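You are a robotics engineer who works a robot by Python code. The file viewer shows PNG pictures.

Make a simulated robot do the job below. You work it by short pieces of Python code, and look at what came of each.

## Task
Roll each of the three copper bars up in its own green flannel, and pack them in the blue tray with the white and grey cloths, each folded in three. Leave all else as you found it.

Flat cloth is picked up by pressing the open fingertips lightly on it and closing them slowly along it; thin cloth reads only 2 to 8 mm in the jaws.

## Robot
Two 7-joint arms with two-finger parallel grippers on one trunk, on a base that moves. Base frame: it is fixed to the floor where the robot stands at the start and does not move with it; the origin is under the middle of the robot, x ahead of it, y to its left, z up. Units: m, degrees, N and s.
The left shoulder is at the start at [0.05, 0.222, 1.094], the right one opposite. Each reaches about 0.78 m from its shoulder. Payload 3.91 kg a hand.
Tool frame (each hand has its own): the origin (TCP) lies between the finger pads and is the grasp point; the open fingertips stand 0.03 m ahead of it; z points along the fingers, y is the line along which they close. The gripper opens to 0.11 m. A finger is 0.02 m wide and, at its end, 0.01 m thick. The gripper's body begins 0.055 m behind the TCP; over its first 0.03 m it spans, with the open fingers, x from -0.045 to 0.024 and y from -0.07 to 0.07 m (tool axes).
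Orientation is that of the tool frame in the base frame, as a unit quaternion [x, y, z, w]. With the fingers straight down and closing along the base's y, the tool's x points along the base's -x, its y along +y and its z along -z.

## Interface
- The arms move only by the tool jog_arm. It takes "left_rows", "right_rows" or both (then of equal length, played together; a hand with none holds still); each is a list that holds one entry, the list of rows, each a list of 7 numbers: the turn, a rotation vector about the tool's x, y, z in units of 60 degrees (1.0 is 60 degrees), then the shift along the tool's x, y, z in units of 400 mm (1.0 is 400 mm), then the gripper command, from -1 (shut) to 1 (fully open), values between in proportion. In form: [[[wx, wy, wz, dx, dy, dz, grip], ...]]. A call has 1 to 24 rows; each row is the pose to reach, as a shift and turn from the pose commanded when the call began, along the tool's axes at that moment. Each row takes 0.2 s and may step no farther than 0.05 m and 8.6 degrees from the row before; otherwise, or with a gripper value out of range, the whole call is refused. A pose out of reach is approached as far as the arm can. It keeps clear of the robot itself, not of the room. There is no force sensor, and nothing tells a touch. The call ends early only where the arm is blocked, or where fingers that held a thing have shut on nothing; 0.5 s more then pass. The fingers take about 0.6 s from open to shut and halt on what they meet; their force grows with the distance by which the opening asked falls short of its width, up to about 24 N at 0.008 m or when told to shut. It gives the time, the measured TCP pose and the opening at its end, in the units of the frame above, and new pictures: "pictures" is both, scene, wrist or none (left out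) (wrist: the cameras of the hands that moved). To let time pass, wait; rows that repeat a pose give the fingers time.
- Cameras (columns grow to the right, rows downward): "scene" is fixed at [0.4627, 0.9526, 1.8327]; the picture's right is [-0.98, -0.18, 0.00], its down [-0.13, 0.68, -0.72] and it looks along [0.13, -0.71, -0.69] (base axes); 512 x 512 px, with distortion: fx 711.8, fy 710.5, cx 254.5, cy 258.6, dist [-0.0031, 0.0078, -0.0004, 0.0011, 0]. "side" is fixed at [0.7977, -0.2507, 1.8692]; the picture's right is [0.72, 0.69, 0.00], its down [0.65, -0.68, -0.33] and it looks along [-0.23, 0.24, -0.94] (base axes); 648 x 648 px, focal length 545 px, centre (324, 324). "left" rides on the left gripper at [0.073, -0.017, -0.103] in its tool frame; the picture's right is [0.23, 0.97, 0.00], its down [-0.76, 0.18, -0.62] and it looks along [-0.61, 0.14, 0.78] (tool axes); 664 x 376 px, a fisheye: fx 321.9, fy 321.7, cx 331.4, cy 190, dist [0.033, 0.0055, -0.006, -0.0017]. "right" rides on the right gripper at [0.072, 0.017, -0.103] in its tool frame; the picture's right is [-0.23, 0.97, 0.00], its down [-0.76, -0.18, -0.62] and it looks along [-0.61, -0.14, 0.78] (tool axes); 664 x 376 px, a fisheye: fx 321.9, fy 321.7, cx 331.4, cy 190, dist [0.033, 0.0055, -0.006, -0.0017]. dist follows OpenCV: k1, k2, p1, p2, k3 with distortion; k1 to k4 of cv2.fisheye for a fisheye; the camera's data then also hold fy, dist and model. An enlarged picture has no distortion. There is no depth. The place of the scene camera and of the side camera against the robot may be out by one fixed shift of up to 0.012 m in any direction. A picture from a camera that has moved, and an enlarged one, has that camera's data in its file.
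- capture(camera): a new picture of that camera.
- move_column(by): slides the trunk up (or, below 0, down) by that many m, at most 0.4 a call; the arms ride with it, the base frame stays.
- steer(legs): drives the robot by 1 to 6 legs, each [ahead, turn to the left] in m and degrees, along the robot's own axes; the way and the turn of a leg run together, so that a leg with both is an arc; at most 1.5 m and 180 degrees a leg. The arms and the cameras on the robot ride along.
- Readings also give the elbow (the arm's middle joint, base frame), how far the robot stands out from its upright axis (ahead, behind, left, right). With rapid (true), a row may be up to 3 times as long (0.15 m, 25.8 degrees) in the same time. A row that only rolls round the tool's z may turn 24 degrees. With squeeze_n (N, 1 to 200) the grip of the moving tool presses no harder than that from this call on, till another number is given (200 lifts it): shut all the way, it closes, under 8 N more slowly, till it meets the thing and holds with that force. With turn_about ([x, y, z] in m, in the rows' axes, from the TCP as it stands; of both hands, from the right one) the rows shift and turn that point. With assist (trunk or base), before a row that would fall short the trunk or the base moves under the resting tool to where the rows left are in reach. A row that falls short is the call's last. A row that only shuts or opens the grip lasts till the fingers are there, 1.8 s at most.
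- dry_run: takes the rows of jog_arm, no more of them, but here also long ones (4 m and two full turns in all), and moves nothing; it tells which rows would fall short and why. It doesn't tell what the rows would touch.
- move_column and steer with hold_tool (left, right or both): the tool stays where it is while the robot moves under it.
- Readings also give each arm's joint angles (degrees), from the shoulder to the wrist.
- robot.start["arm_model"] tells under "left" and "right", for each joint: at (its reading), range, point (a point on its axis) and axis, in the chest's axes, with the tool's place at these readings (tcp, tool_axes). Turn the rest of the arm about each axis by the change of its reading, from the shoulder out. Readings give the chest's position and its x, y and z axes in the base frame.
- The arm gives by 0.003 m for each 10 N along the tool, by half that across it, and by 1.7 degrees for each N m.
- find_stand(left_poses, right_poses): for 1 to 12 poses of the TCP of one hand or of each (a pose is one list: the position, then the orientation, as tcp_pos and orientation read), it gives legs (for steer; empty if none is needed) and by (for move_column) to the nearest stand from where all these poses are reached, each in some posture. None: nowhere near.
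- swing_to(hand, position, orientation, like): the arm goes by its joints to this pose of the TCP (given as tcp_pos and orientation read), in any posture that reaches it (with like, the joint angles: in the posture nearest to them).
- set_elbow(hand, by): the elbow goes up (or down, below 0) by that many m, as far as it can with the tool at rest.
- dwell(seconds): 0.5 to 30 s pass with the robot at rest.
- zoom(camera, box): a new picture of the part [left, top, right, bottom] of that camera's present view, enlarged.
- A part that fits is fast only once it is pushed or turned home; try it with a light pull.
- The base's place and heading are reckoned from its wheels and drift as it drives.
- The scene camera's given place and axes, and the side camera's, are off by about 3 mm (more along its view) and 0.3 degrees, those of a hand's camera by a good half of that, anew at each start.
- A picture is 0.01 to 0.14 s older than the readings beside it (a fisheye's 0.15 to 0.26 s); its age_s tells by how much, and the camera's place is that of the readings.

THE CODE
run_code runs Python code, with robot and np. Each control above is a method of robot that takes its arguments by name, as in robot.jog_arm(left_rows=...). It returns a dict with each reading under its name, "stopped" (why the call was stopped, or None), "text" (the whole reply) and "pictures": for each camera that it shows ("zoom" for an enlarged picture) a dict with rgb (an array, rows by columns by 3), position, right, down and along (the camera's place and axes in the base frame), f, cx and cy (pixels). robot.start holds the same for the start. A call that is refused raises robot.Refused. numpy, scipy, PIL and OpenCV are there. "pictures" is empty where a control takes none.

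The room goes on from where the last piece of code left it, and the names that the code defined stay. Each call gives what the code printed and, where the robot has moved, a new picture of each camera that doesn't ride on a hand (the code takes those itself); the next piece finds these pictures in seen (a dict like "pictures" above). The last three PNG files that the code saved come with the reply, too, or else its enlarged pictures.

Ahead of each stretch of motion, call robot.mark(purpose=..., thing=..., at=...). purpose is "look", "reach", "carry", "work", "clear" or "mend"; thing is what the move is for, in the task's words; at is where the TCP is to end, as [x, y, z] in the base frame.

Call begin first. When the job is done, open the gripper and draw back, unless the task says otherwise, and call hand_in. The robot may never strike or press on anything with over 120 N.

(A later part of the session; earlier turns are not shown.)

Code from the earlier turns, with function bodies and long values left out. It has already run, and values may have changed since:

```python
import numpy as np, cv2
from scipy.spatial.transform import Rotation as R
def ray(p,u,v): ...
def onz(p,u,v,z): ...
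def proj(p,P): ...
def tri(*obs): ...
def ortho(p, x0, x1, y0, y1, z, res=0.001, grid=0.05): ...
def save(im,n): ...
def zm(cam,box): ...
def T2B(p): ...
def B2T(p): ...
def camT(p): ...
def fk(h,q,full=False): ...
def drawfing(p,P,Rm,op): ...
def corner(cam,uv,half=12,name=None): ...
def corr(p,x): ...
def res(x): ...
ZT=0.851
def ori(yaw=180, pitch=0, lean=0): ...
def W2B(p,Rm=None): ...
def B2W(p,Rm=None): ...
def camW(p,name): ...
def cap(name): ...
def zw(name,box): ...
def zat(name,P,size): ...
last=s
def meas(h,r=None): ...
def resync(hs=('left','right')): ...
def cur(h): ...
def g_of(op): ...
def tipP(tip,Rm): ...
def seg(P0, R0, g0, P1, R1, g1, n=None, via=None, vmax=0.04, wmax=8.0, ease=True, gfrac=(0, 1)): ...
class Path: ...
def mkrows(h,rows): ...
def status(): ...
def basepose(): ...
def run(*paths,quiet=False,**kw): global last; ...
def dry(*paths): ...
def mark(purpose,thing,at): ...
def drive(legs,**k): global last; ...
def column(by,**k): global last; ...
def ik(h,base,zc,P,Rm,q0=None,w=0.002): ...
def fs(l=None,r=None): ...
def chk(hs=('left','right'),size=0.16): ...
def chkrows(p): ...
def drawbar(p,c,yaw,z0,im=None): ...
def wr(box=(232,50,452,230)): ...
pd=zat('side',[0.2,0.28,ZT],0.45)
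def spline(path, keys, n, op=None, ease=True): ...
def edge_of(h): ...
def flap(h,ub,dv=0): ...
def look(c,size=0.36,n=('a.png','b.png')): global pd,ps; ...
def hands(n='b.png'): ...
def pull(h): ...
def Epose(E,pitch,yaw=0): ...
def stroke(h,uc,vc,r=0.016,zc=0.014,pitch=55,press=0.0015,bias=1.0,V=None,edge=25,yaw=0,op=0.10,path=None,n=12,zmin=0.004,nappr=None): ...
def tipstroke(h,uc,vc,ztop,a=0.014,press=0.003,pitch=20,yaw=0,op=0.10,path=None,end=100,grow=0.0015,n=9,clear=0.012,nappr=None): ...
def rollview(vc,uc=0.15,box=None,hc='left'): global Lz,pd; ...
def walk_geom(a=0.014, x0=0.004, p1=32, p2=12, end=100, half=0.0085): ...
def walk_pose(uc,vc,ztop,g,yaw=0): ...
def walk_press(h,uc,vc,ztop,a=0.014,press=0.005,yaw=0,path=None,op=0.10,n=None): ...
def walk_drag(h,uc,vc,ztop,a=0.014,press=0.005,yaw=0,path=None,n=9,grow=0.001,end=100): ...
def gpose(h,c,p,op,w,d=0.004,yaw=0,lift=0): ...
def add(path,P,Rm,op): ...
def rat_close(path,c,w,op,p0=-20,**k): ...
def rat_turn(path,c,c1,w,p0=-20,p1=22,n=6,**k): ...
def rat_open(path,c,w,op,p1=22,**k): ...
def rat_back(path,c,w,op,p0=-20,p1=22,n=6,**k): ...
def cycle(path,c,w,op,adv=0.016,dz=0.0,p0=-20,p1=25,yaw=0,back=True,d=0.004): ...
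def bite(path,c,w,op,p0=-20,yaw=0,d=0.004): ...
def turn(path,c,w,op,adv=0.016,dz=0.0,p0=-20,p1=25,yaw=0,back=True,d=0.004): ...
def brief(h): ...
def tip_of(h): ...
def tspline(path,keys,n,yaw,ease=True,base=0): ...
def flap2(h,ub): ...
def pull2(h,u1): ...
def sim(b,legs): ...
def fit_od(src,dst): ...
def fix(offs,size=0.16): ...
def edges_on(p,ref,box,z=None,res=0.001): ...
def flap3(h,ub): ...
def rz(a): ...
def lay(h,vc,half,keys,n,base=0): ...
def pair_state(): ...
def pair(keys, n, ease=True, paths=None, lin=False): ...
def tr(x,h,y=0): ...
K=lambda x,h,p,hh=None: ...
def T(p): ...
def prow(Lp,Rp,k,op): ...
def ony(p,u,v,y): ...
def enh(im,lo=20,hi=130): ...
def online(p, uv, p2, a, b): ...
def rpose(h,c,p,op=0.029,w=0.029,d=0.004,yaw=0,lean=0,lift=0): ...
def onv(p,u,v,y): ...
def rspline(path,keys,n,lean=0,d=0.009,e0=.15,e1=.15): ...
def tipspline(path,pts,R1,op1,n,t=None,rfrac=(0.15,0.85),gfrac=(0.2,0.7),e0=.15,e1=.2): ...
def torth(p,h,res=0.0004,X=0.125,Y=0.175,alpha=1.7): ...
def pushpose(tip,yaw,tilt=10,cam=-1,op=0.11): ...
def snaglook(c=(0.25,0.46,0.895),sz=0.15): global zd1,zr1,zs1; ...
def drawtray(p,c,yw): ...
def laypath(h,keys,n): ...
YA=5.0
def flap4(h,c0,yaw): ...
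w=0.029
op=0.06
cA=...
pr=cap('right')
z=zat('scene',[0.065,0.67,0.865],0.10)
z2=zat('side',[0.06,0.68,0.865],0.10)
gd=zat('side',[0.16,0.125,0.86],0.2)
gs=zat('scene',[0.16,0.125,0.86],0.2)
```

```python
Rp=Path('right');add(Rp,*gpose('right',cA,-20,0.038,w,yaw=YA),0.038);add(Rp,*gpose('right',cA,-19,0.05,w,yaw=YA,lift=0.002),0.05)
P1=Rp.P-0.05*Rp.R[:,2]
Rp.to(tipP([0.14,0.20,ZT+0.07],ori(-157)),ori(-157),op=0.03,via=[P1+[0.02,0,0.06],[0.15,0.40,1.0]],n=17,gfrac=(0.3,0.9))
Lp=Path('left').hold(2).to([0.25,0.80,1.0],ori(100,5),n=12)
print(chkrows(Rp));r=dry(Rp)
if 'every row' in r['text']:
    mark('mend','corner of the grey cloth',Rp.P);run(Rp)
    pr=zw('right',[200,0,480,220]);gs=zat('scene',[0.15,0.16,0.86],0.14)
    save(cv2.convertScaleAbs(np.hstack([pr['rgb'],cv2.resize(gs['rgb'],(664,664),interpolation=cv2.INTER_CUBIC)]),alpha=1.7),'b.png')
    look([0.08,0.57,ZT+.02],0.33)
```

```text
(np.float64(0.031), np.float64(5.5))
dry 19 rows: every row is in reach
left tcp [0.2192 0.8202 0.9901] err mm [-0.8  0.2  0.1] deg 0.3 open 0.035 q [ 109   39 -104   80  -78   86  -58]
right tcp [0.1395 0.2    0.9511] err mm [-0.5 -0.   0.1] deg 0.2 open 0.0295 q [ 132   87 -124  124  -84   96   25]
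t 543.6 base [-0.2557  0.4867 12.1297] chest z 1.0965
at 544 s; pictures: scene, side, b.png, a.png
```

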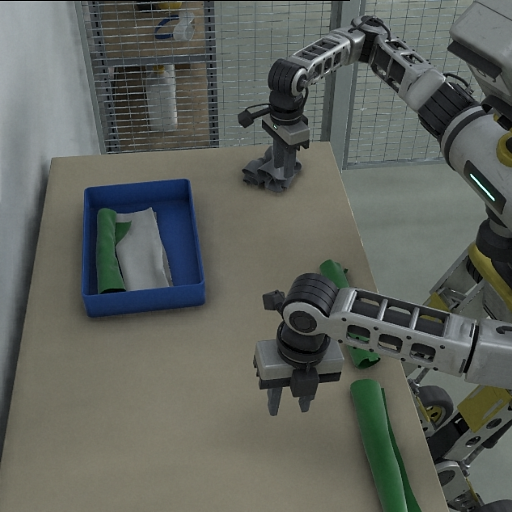

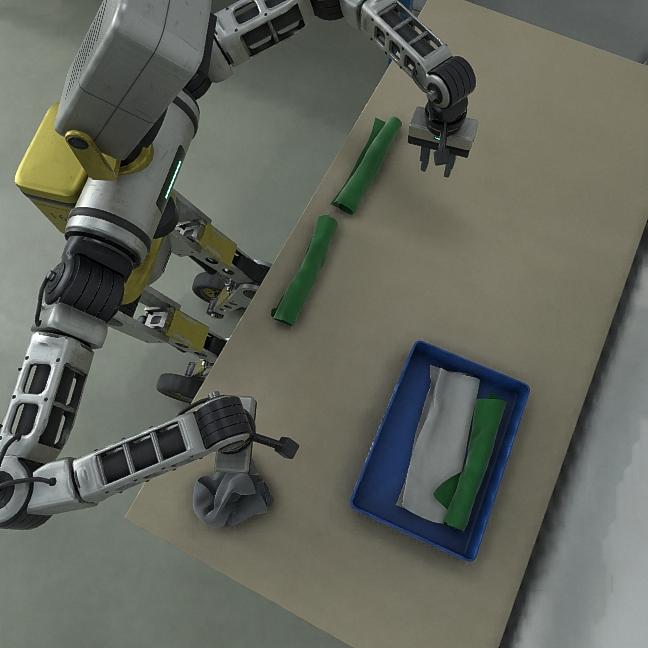

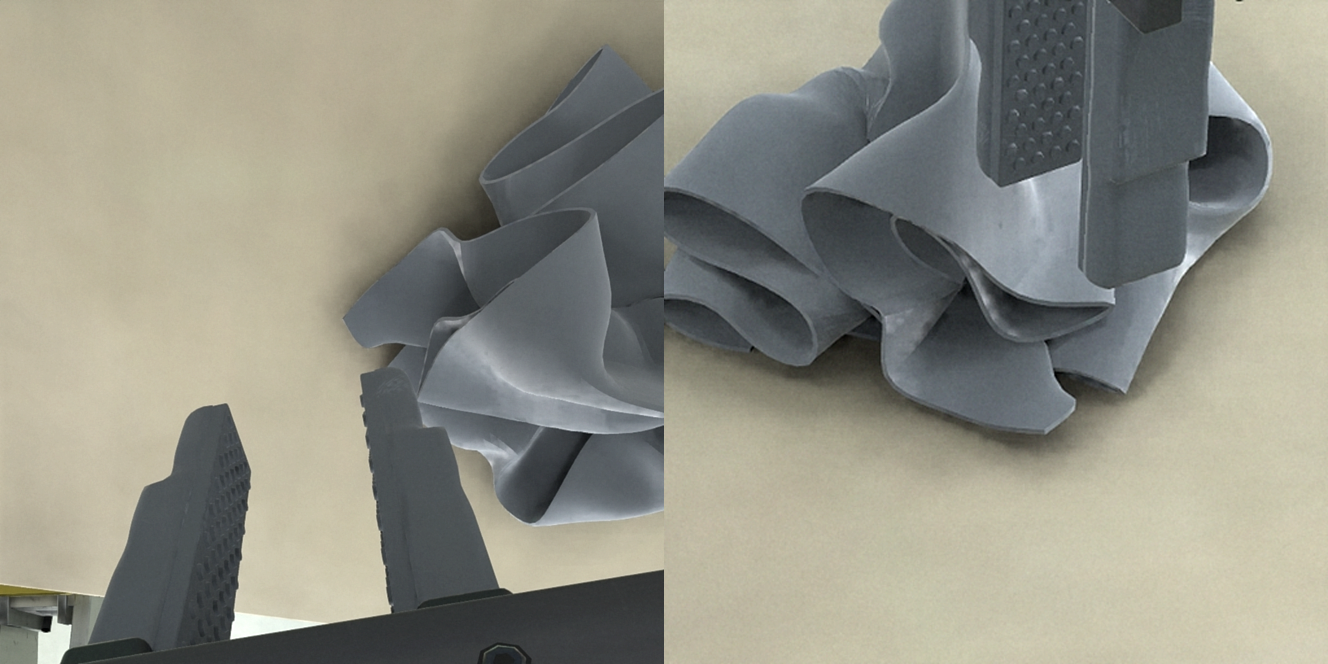

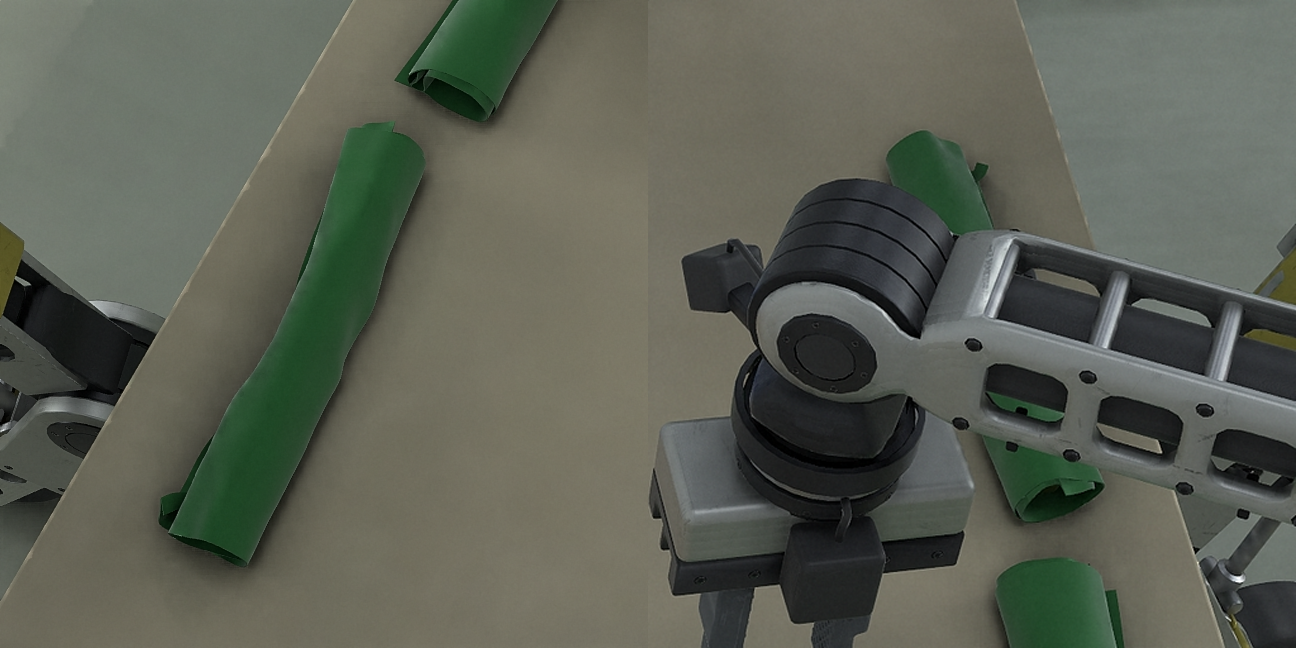

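```python
k=512/664;k2=648/800
print('tip',tri((pr,343,318),(gs,(1046-664)*k,432*k)),tri((pr,343,318),(gd,478*k2,123*k2)))
print('e1',tri((pr,362,348),(gs,(1074-664)*k,403*k)))
print('e2',tri((pr,443,229),(gd,543*k2,269*k2)))
print('top',tri((pr,420,403),(gs,(1113-664)*k,292*k)),tri((pr,420,403),(gd,350*k2,190*k2)))
print('loop',tri((pr,595,210),(gd,527*k2,413*k2)))
save(cv2.convertScaleAbs(np.hstack([ortho(p,0.10,0.20,0.13,0.22,ZT+0.004,res=0.00015,grid=0.01) for p in(pr,gs,gd)]),alpha=1.7),'a.png')
```

```text
tip (array([0.1436, 0.1909, 0.8585]), [0.0004720765110660167, 0.000472076511066028]) (array([0.144 , 0.1902, 0.8593]), [0.0009289114243096746, 0.0009289114243096677])
e1 (array([0.1363, 0.1832, 0.8599]), [0.0009760995602138046, 0.0009760995602138175])
e2 (array([0.1735, 0.1668, 0.8544]), [0.0010082510774286242, 0.0010082510774286056])
top (array([0.1262, 0.1631, 0.8726]), [0.0003511796059104606, 0.0003511796059104687]) (array([0.1267, 0.1625, 0.873 ]), [0.000872653458252932, 0.0008726534582528981])
loop (array([0.1891, 0.1364, 0.8786]), [0.0008526834628900106, 0.0008526834628899604])
at 544 s; pictures: a.png
```

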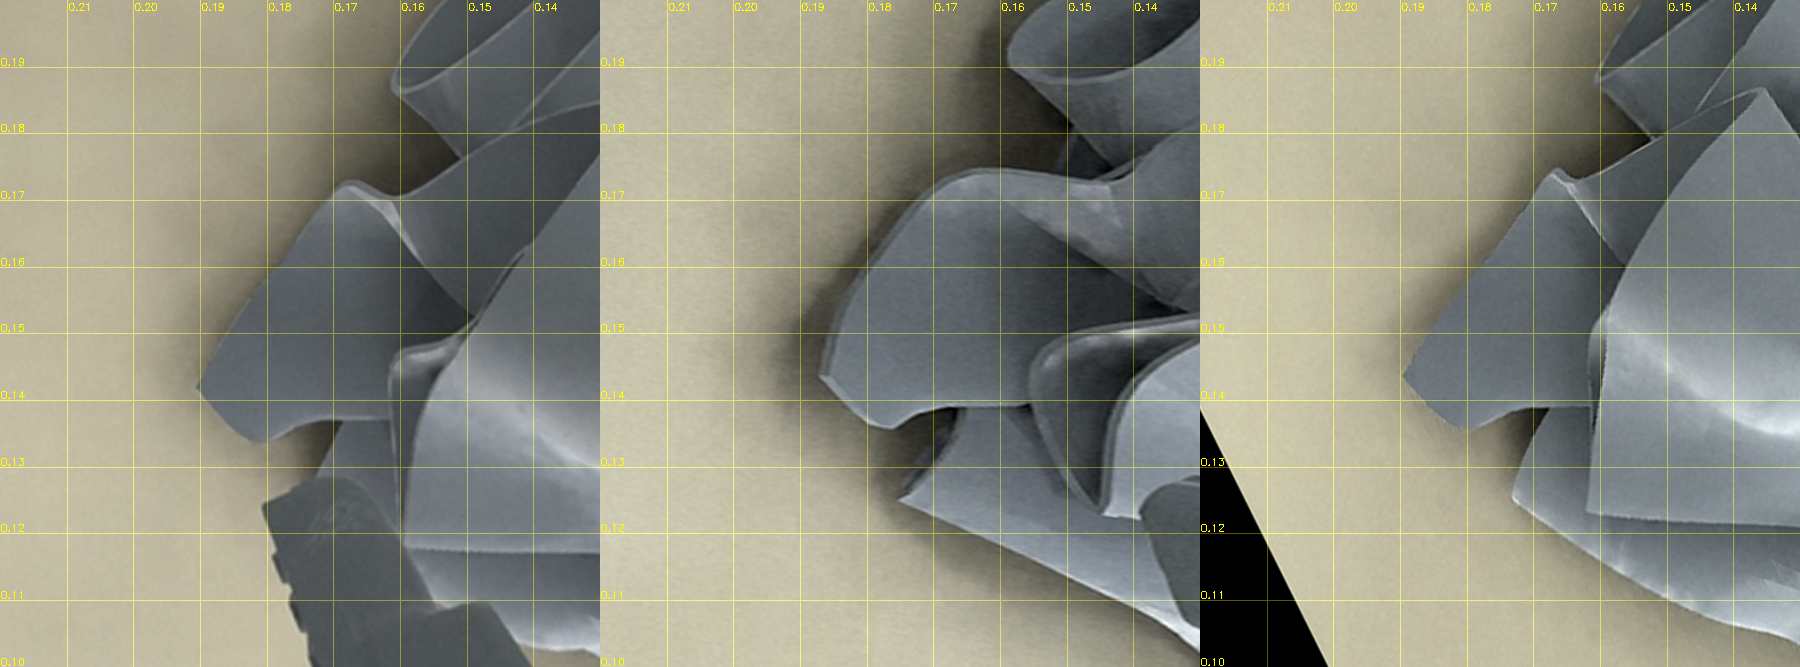

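```python
ng=np.array([0.39,-0.92,0]);pc=np.array([0.1432,0.1908,ZT])+0.007*ng
Rp=Path('right');tipspline(Rp,[pc-0.004*ng+[0,0,0.025],pc+[0,0,-0.0006]],ori(-157),0.024,7,gfrac=(0,0.5),e1=0.35);Rp.hold(1)
print(chkrows(Rp));r=dry(Rp)
if 'every row' in r['text']:
    run(Rp,quiet=True);brief('right');a=zm('right',[200,30,460,230])['rgb']
    Rp=Path('right').by(ng*0.009,op=0.004,n=6,ease=False).to(op=0,n=1).hold(1);run(Rp,quiet=True);brief('right')
    save(cv2.convertScaleAbs(np.hstack([a,zm('right',[200,30,460,230])['rgb']]),alpha=1.5),'a.png')
```

```text
(np.float64(0.015), np.float64(0.0))
dry 8 rows: every row is in reach
right open 0.0242 err [-0.4  0.9  2.5] q [ 123   89 -128  122  -93   85   22]
right open 0.0 err [0.1 0.6 2.6] q [ 122   90 -127  120  -93   85   20]
at 547 s; pictures: scene, side, a.png
```

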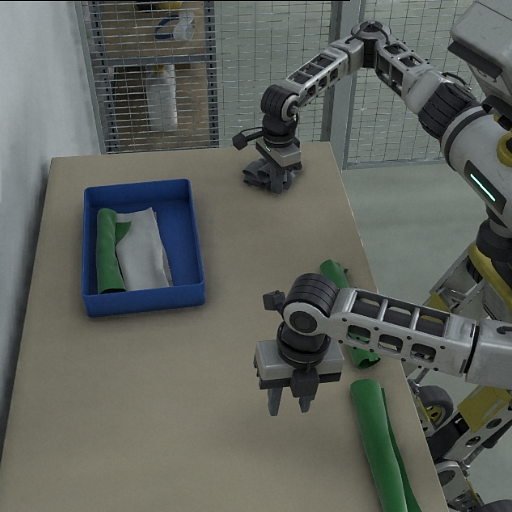

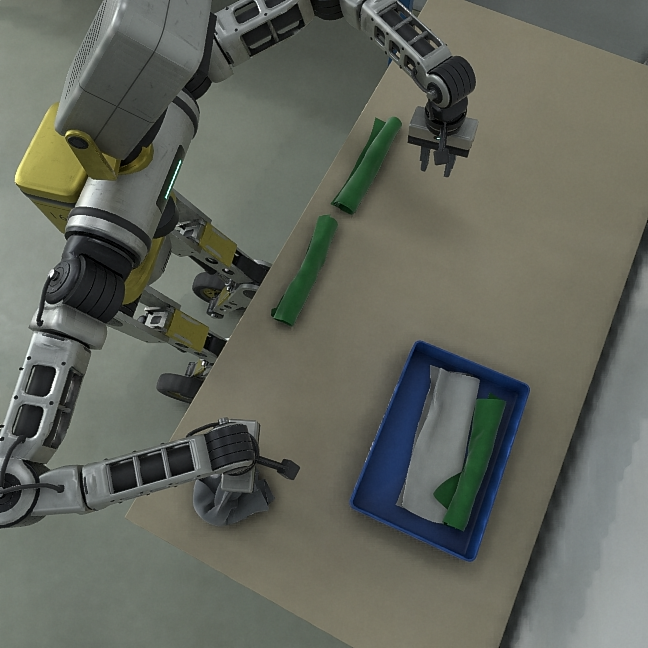

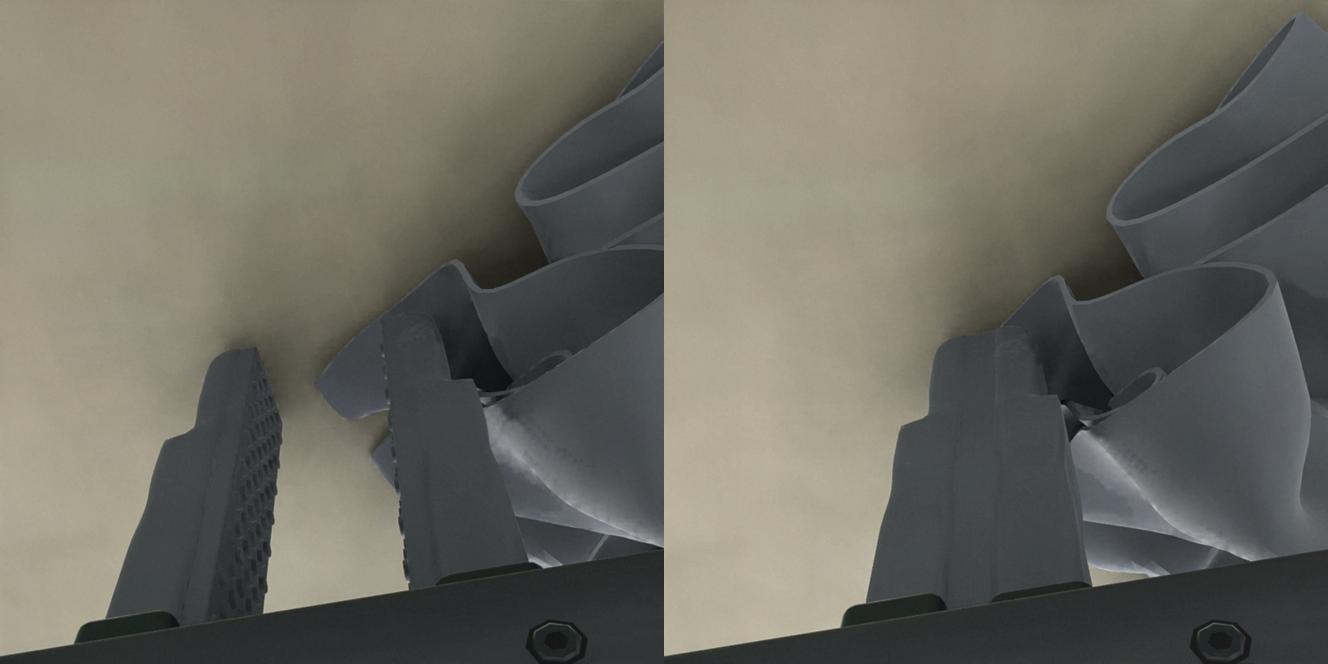

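```python
gs=zat('scene',[0.148,0.175,0.86],0.09)
save(cv2.convertScaleAbs(np.hstack([zm('right',[280,70,400,190])['rgb'],cv2.resize(gs['rgb'],(664,664),interpolation=cv2.INTER_CUBIC)]),alpha=1.9),'a.png')
```

```text
at 547 s; pictures: a.png
```

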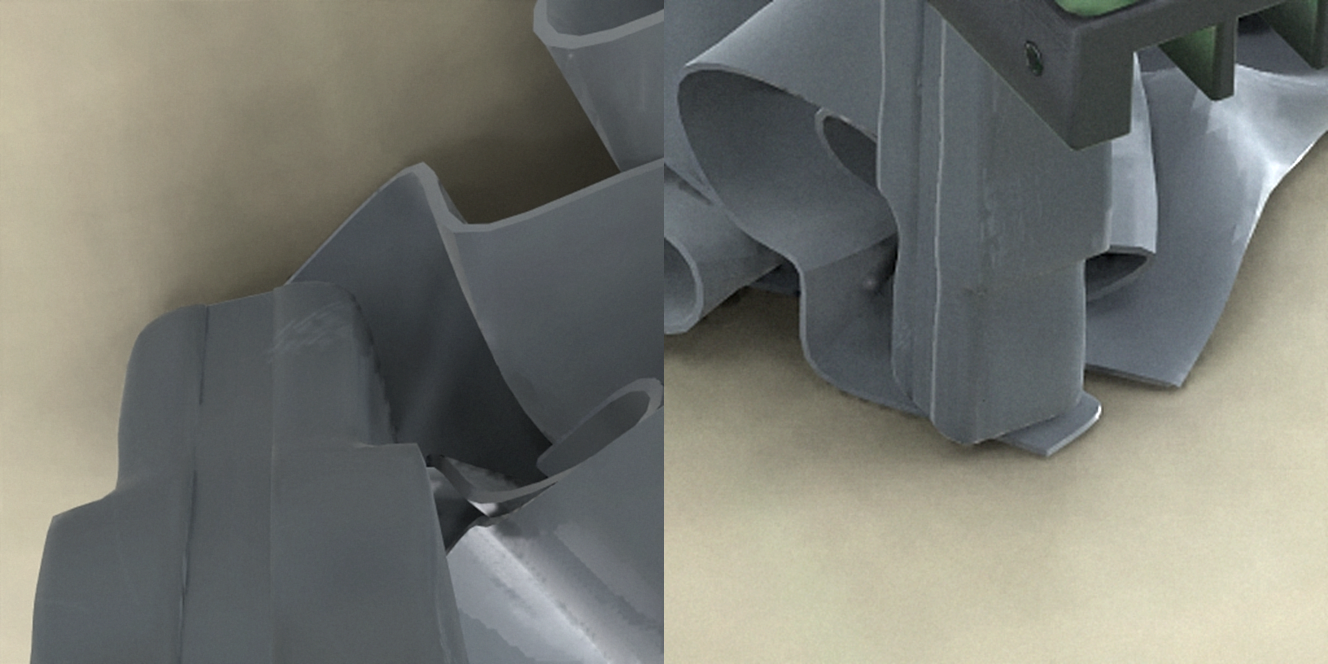

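```python
mark('mend','corner of the grey cloth',cur('right')[0])
Rp=Path('right').by([0,0,0.0075],n=2,ease=False).by(0.005*ng,op=0.027,n=3,ease=False).by([0,0,-0.0075],n=3).hold(1);run(Rp,quiet=True);brief('right')
gs=zat('scene',[0.148,0.175,0.86],0.09)
save(cv2.convertScaleAbs(np.hstack([zm('right',[240,50,420,230])['rgb'],cv2.resize(gs['rgb'],(664,664),interpolation=cv2.INTER_CUBIC)]),alpha=1.9),'a.png')
```

```text
right open 0.027 err [-0.2  0.3  3.3] q [ 122   90 -127  120  -93   86   19]
at 549 s; pictures: scene, side, a.png
```

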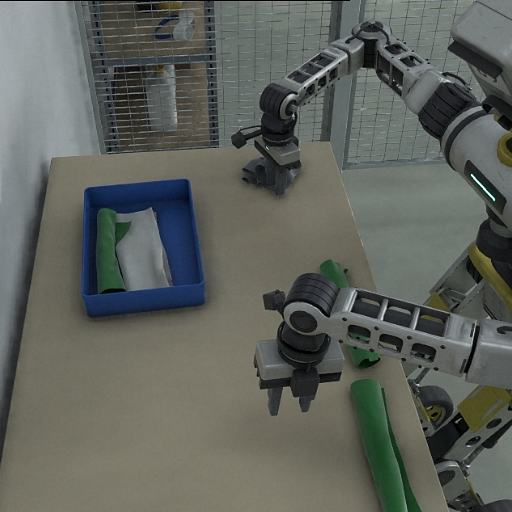

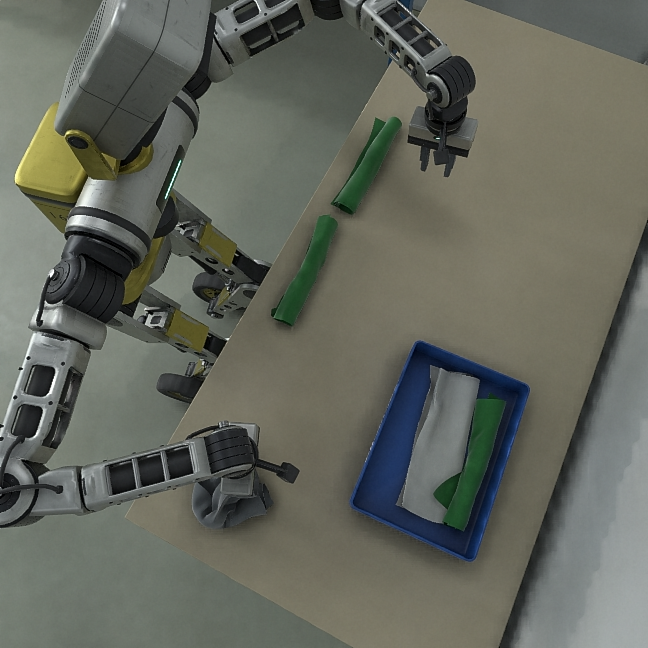

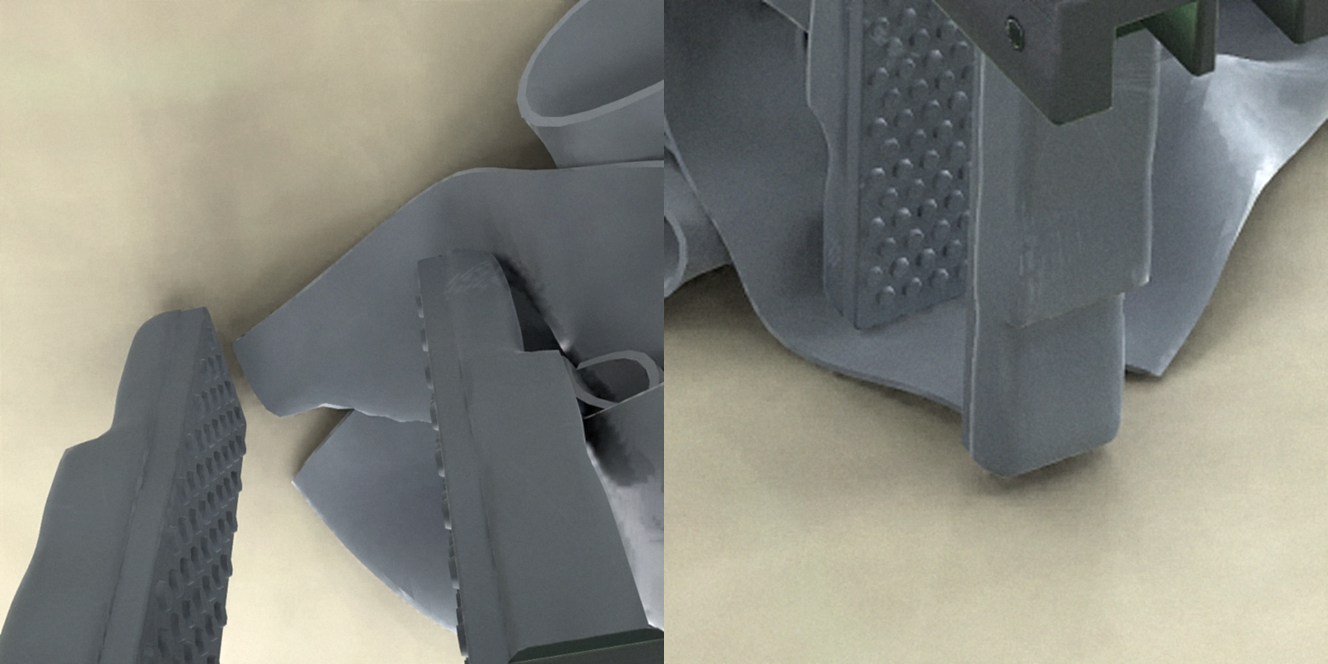

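```python
T0=tip_of('right');Rt=ori(-157)@R.from_rotvec([np.radians(-3),0,0]).as_matrix()
print('fingers along n',Rt[:,2]@ng)
T1=T0+0.0065*ng
Rp=Path('right').by([0,0,0.014],n=2,ease=False).tip(T1+[0,0,0.013],Rt,op=0.023,n=2,ease=False).tip(T1+[0,0,-0.0002],n=3).hold(1);run(Rp,quiet=True);brief('right')
gs=zat('scene',[0.150,0.170,0.86],0.09)
save(cv2.convertScaleAbs(np.hstack([zm('right',[240,50,420,230])['rgb'],cv2.resize(gs['rgb'],(664,664),interpolation=cv2.INTER_CUBIC)]),alpha=1.9),'a.png')
```

```text
fingers along n 0.05229668361808258
right open 0.0214 err [ 0.1 -0.1  3. ] q [ 121   90 -126  120  -96   86   20]
at 551 s; pictures: scene, side, a.png
```

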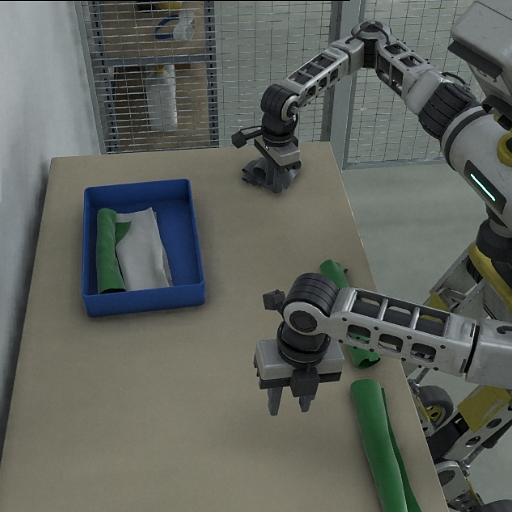

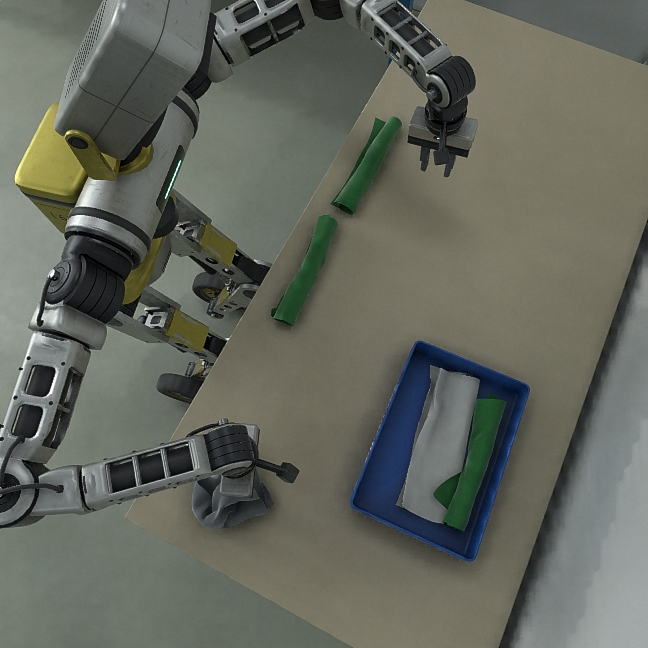

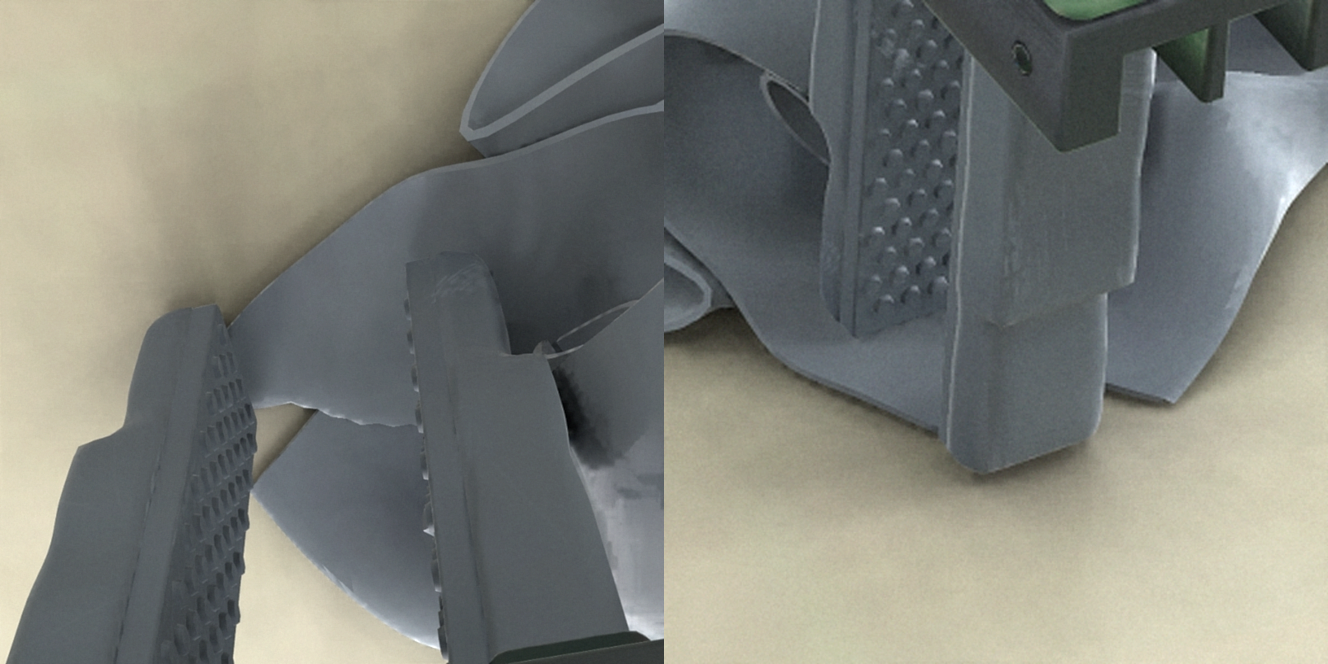

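```python
Rp=Path('right').by(ng*0.005,op=0.004,n=6,ease=False).to(op=0,n=1).hold(1);run(Rp,quiet=True);brief('right')
gs=zat('scene',[0.150,0.170,0.86],0.09)
save(cv2.convertScaleAbs(np.hstack([zm('right',[240,50,420,230])['rgb'],cv2.resize(gs['rgb'],(664,664),interpolation=cv2.INTER_CUBIC)]),alpha=1.9),'a.png')
```

```text
right open 0.0 err [0.3 0.8 3.3] q [ 120   90 -125  120  -96   87   19]
at 554 s; pictures: scene, side, a.png
```

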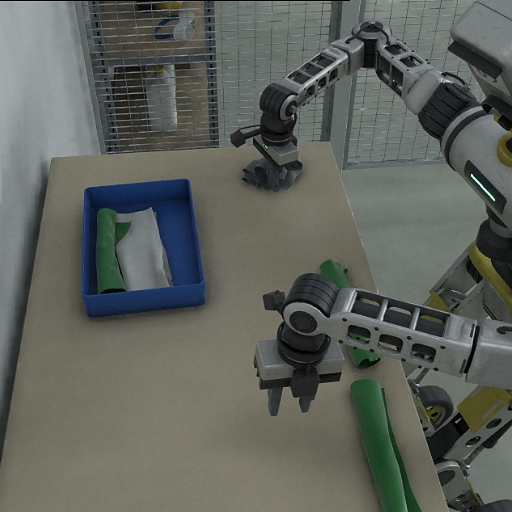

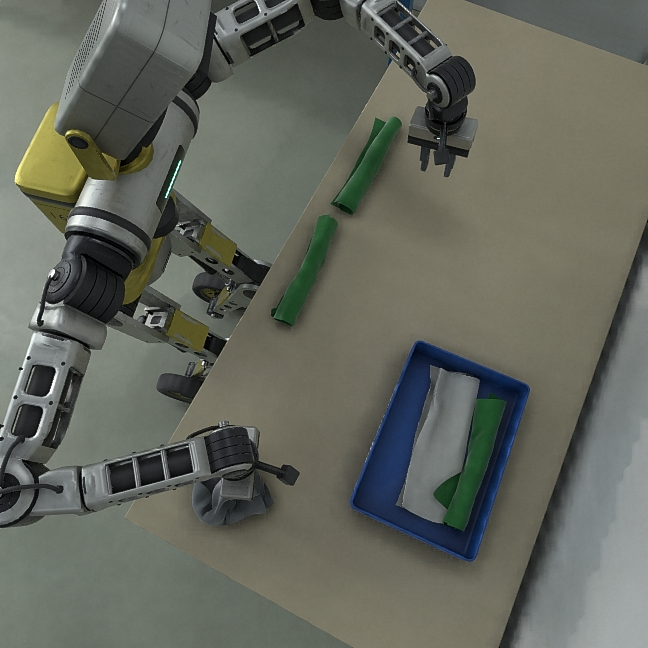

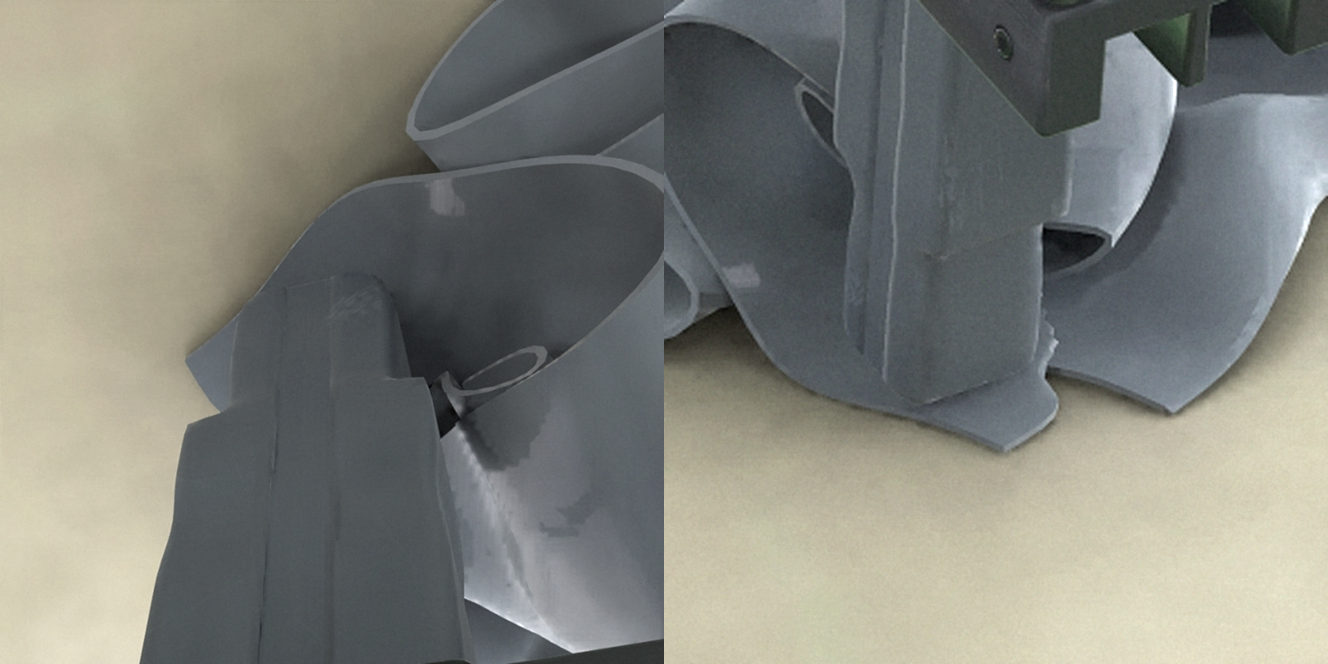

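```python
pr=zw('right',[240,50,420,230]);gs=zat('scene',[0.150,0.170,0.86],0.11)
save(cv2.convertScaleAbs(np.hstack([ortho(p,0.10,0.20,0.12,0.21,ZT+0.002,res=0.00015,grid=0.01) for p in(pr,gs)]),alpha=1.8),'a.png')
print(tip_of('right'))
```

```text
[0.1559 0.1609 0.8502]
at 554 s; pictures: a.png
```

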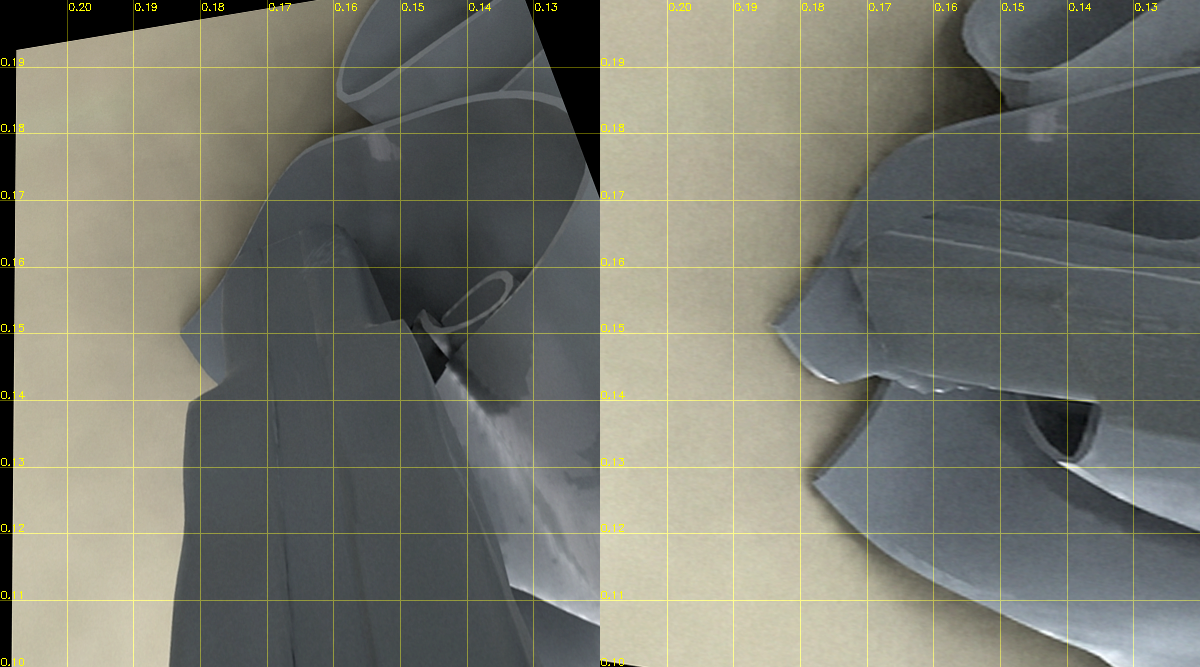

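```python
pc=np.array([0.1623,0.170,ZT])
Rp=Path('right').tip(pc+[0,0.002,0.032],ori(-126),op=0.025,via=[tipP([0.154,0.168,ZT+0.03],ori(-150))],n=6,gfrac=(0.4,1));print(chkrows(Rp));run(Rp,quiet=True);brief('right')
pr=zw('right',[240,50,440,250]);gs=zat('scene',[0.150,0.170,0.86],0.11)
save(cv2.convertScaleAbs(np.hstack([ortho(p,0.10,0.20,0.12,0.21,ZT+0.004,res=0.00015,grid=0.01) for p in(pr,gs)]),alpha=1.8),'a.png')
save(cv2.convertScaleAbs(np.hstack([pr['rgb'],cv2.resize(gs['rgb'],(664,664),interpolation=cv2.INTER_CUBIC)]),alpha=1.8),'b.png')
```

```text
(np.float64(0.008), np.float64(6.5))
right open 0.0251 err [-0.5  0.3  0.2] q [ 121   88 -120  117  -89   90  -13]
at 555 s; pictures: scene, side, a.png, b.png
```

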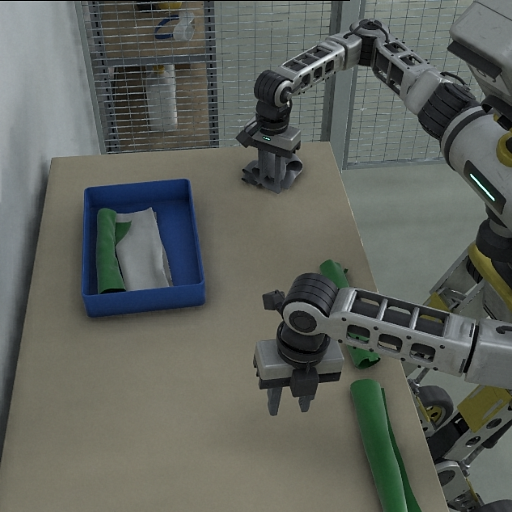

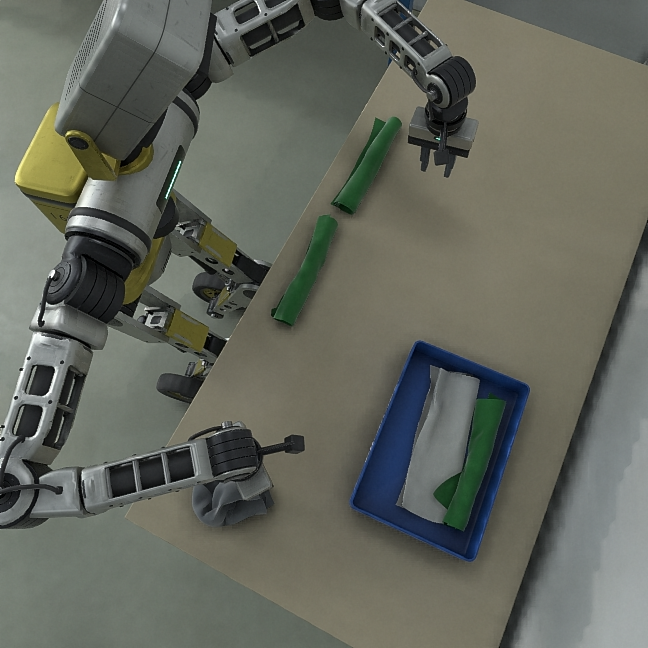

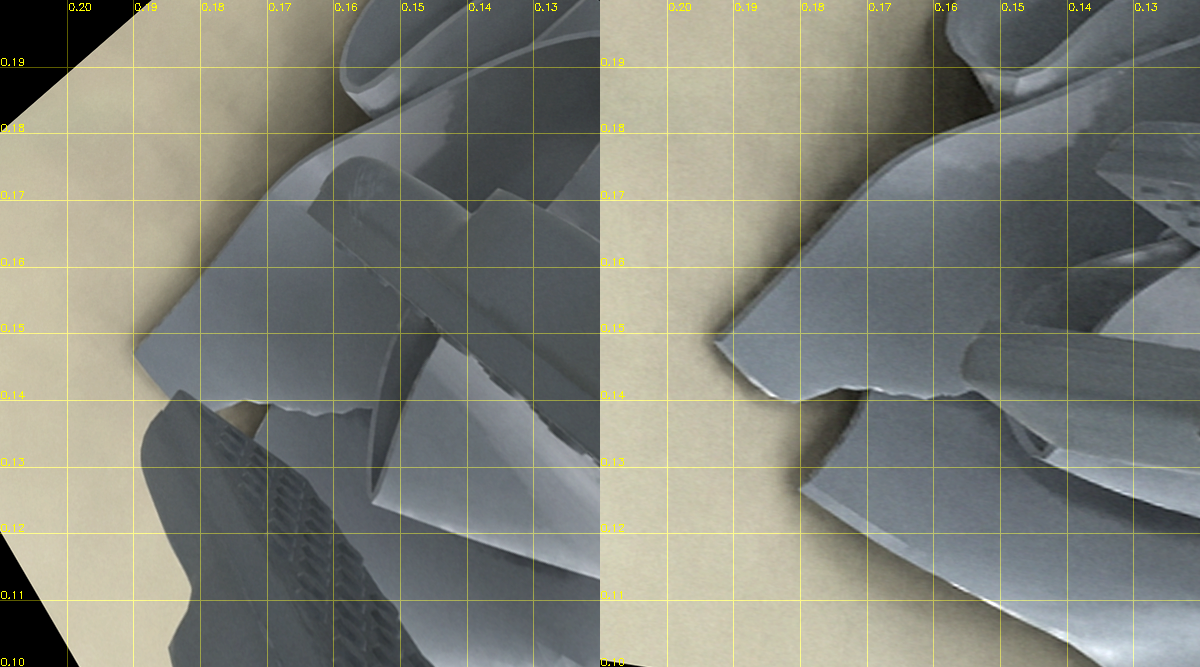

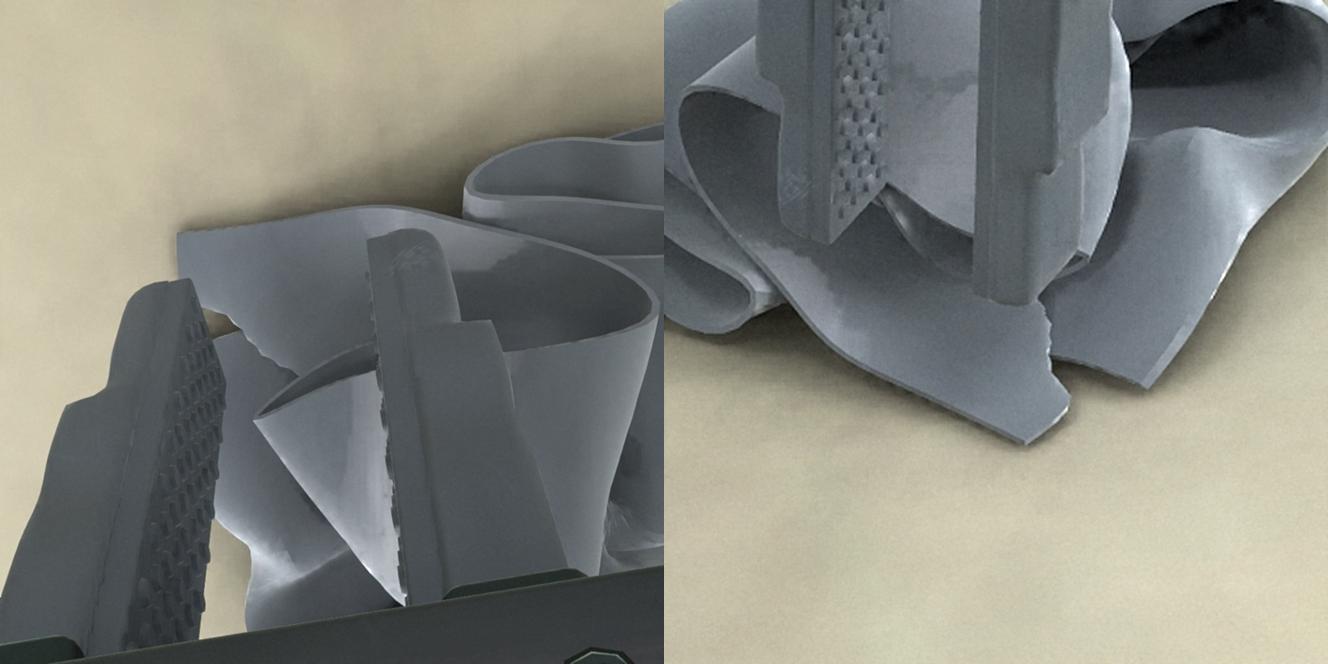

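```python
ng=np.array([0.766,-0.643,0]);mg=np.array([-0.643,-0.766,0]);pc=np.array([0.147,0.190,ZT])+0.0195*ng+0.0005*mg
Rp=Path('right').tip(pc+[0,0,-0.0012],ori(-130),op=0.028,via=[tipP(pc+[0,0,0.025],ori(-130))],n=5,gfrac=(0,0.5)).hold(1);run(Rp,quiet=True);brief('right')
gs=zat('scene',[0.155,0.175,0.86],0.09)
save(cv2.convertScaleAbs(np.hstack([zm('right',[240,50,420,230])['rgb'],cv2.resize(gs['rgb'],(664,664),interpolation=cv2.INTER_CUBIC)]),alpha=1.9),'a.png')
```

```text
right open 0.0279 err [-0.1  0.5  2.7] q [ 116   87 -122  118  -92   84   -8]
at 557 s; pictures: scene, side, a.png
```

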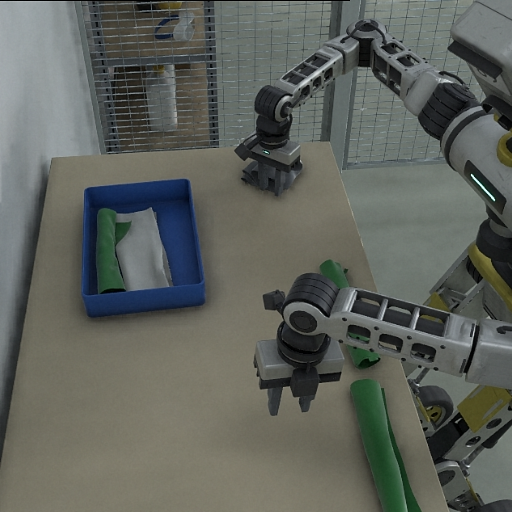

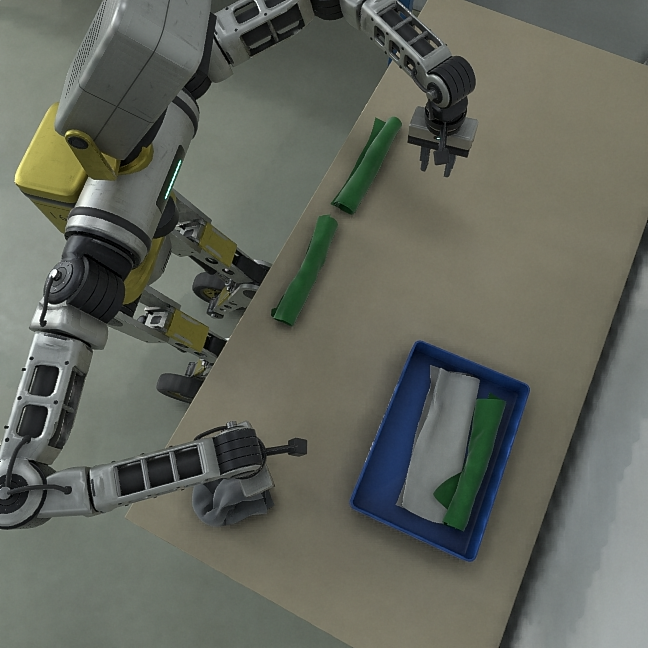

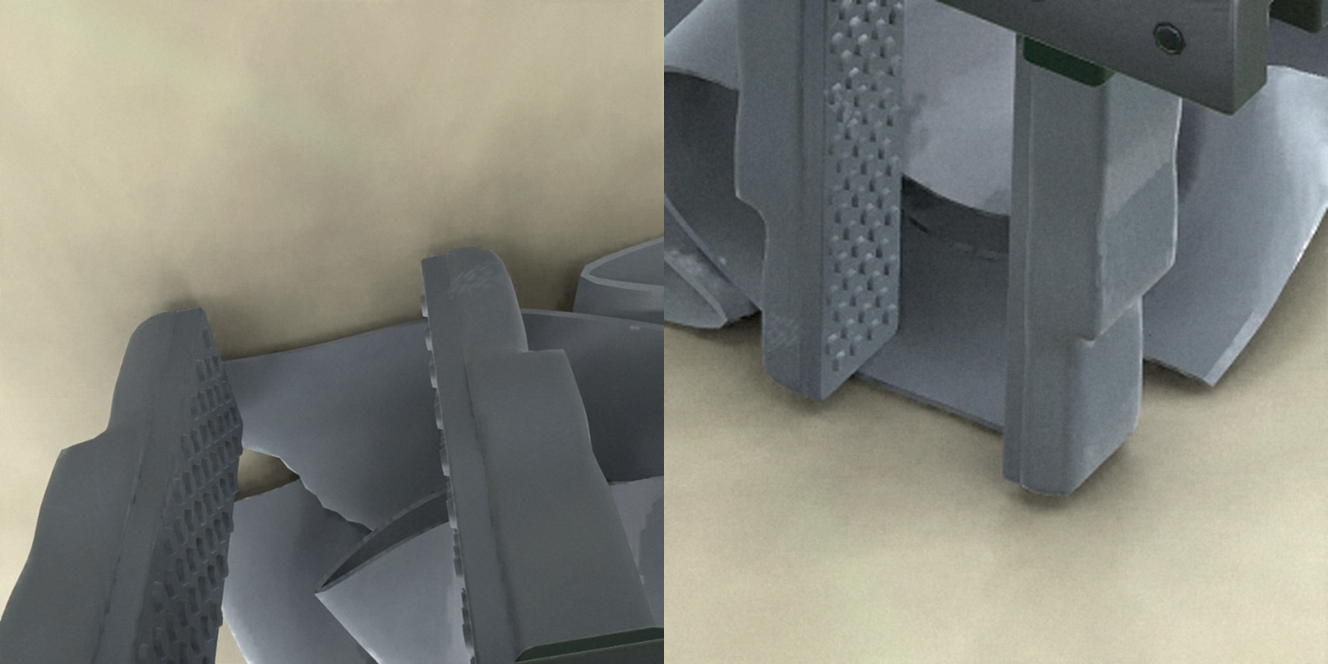

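```python
Rp=Path('right').by(ng*0.008,op=0.004,n=7,ease=False).to(op=0,n=1).hold(1);run(Rp,quiet=True);brief('right')
gs=zat('scene',[0.160,0.175,0.86],0.09)
save(cv2.convertScaleAbs(np.hstack([zm('right',[240,50,420,230])['rgb'],cv2.resize(gs['rgb'],(664,664),interpolation=cv2.INTER_CUBIC)]),alpha=1.9),'a.png')
```

```text
right open 0.0019 err [-0.4  0.6  2.4] q [ 116   87 -122  116  -91   84   -9]
at 559 s; pictures: scene, side, a.png
```

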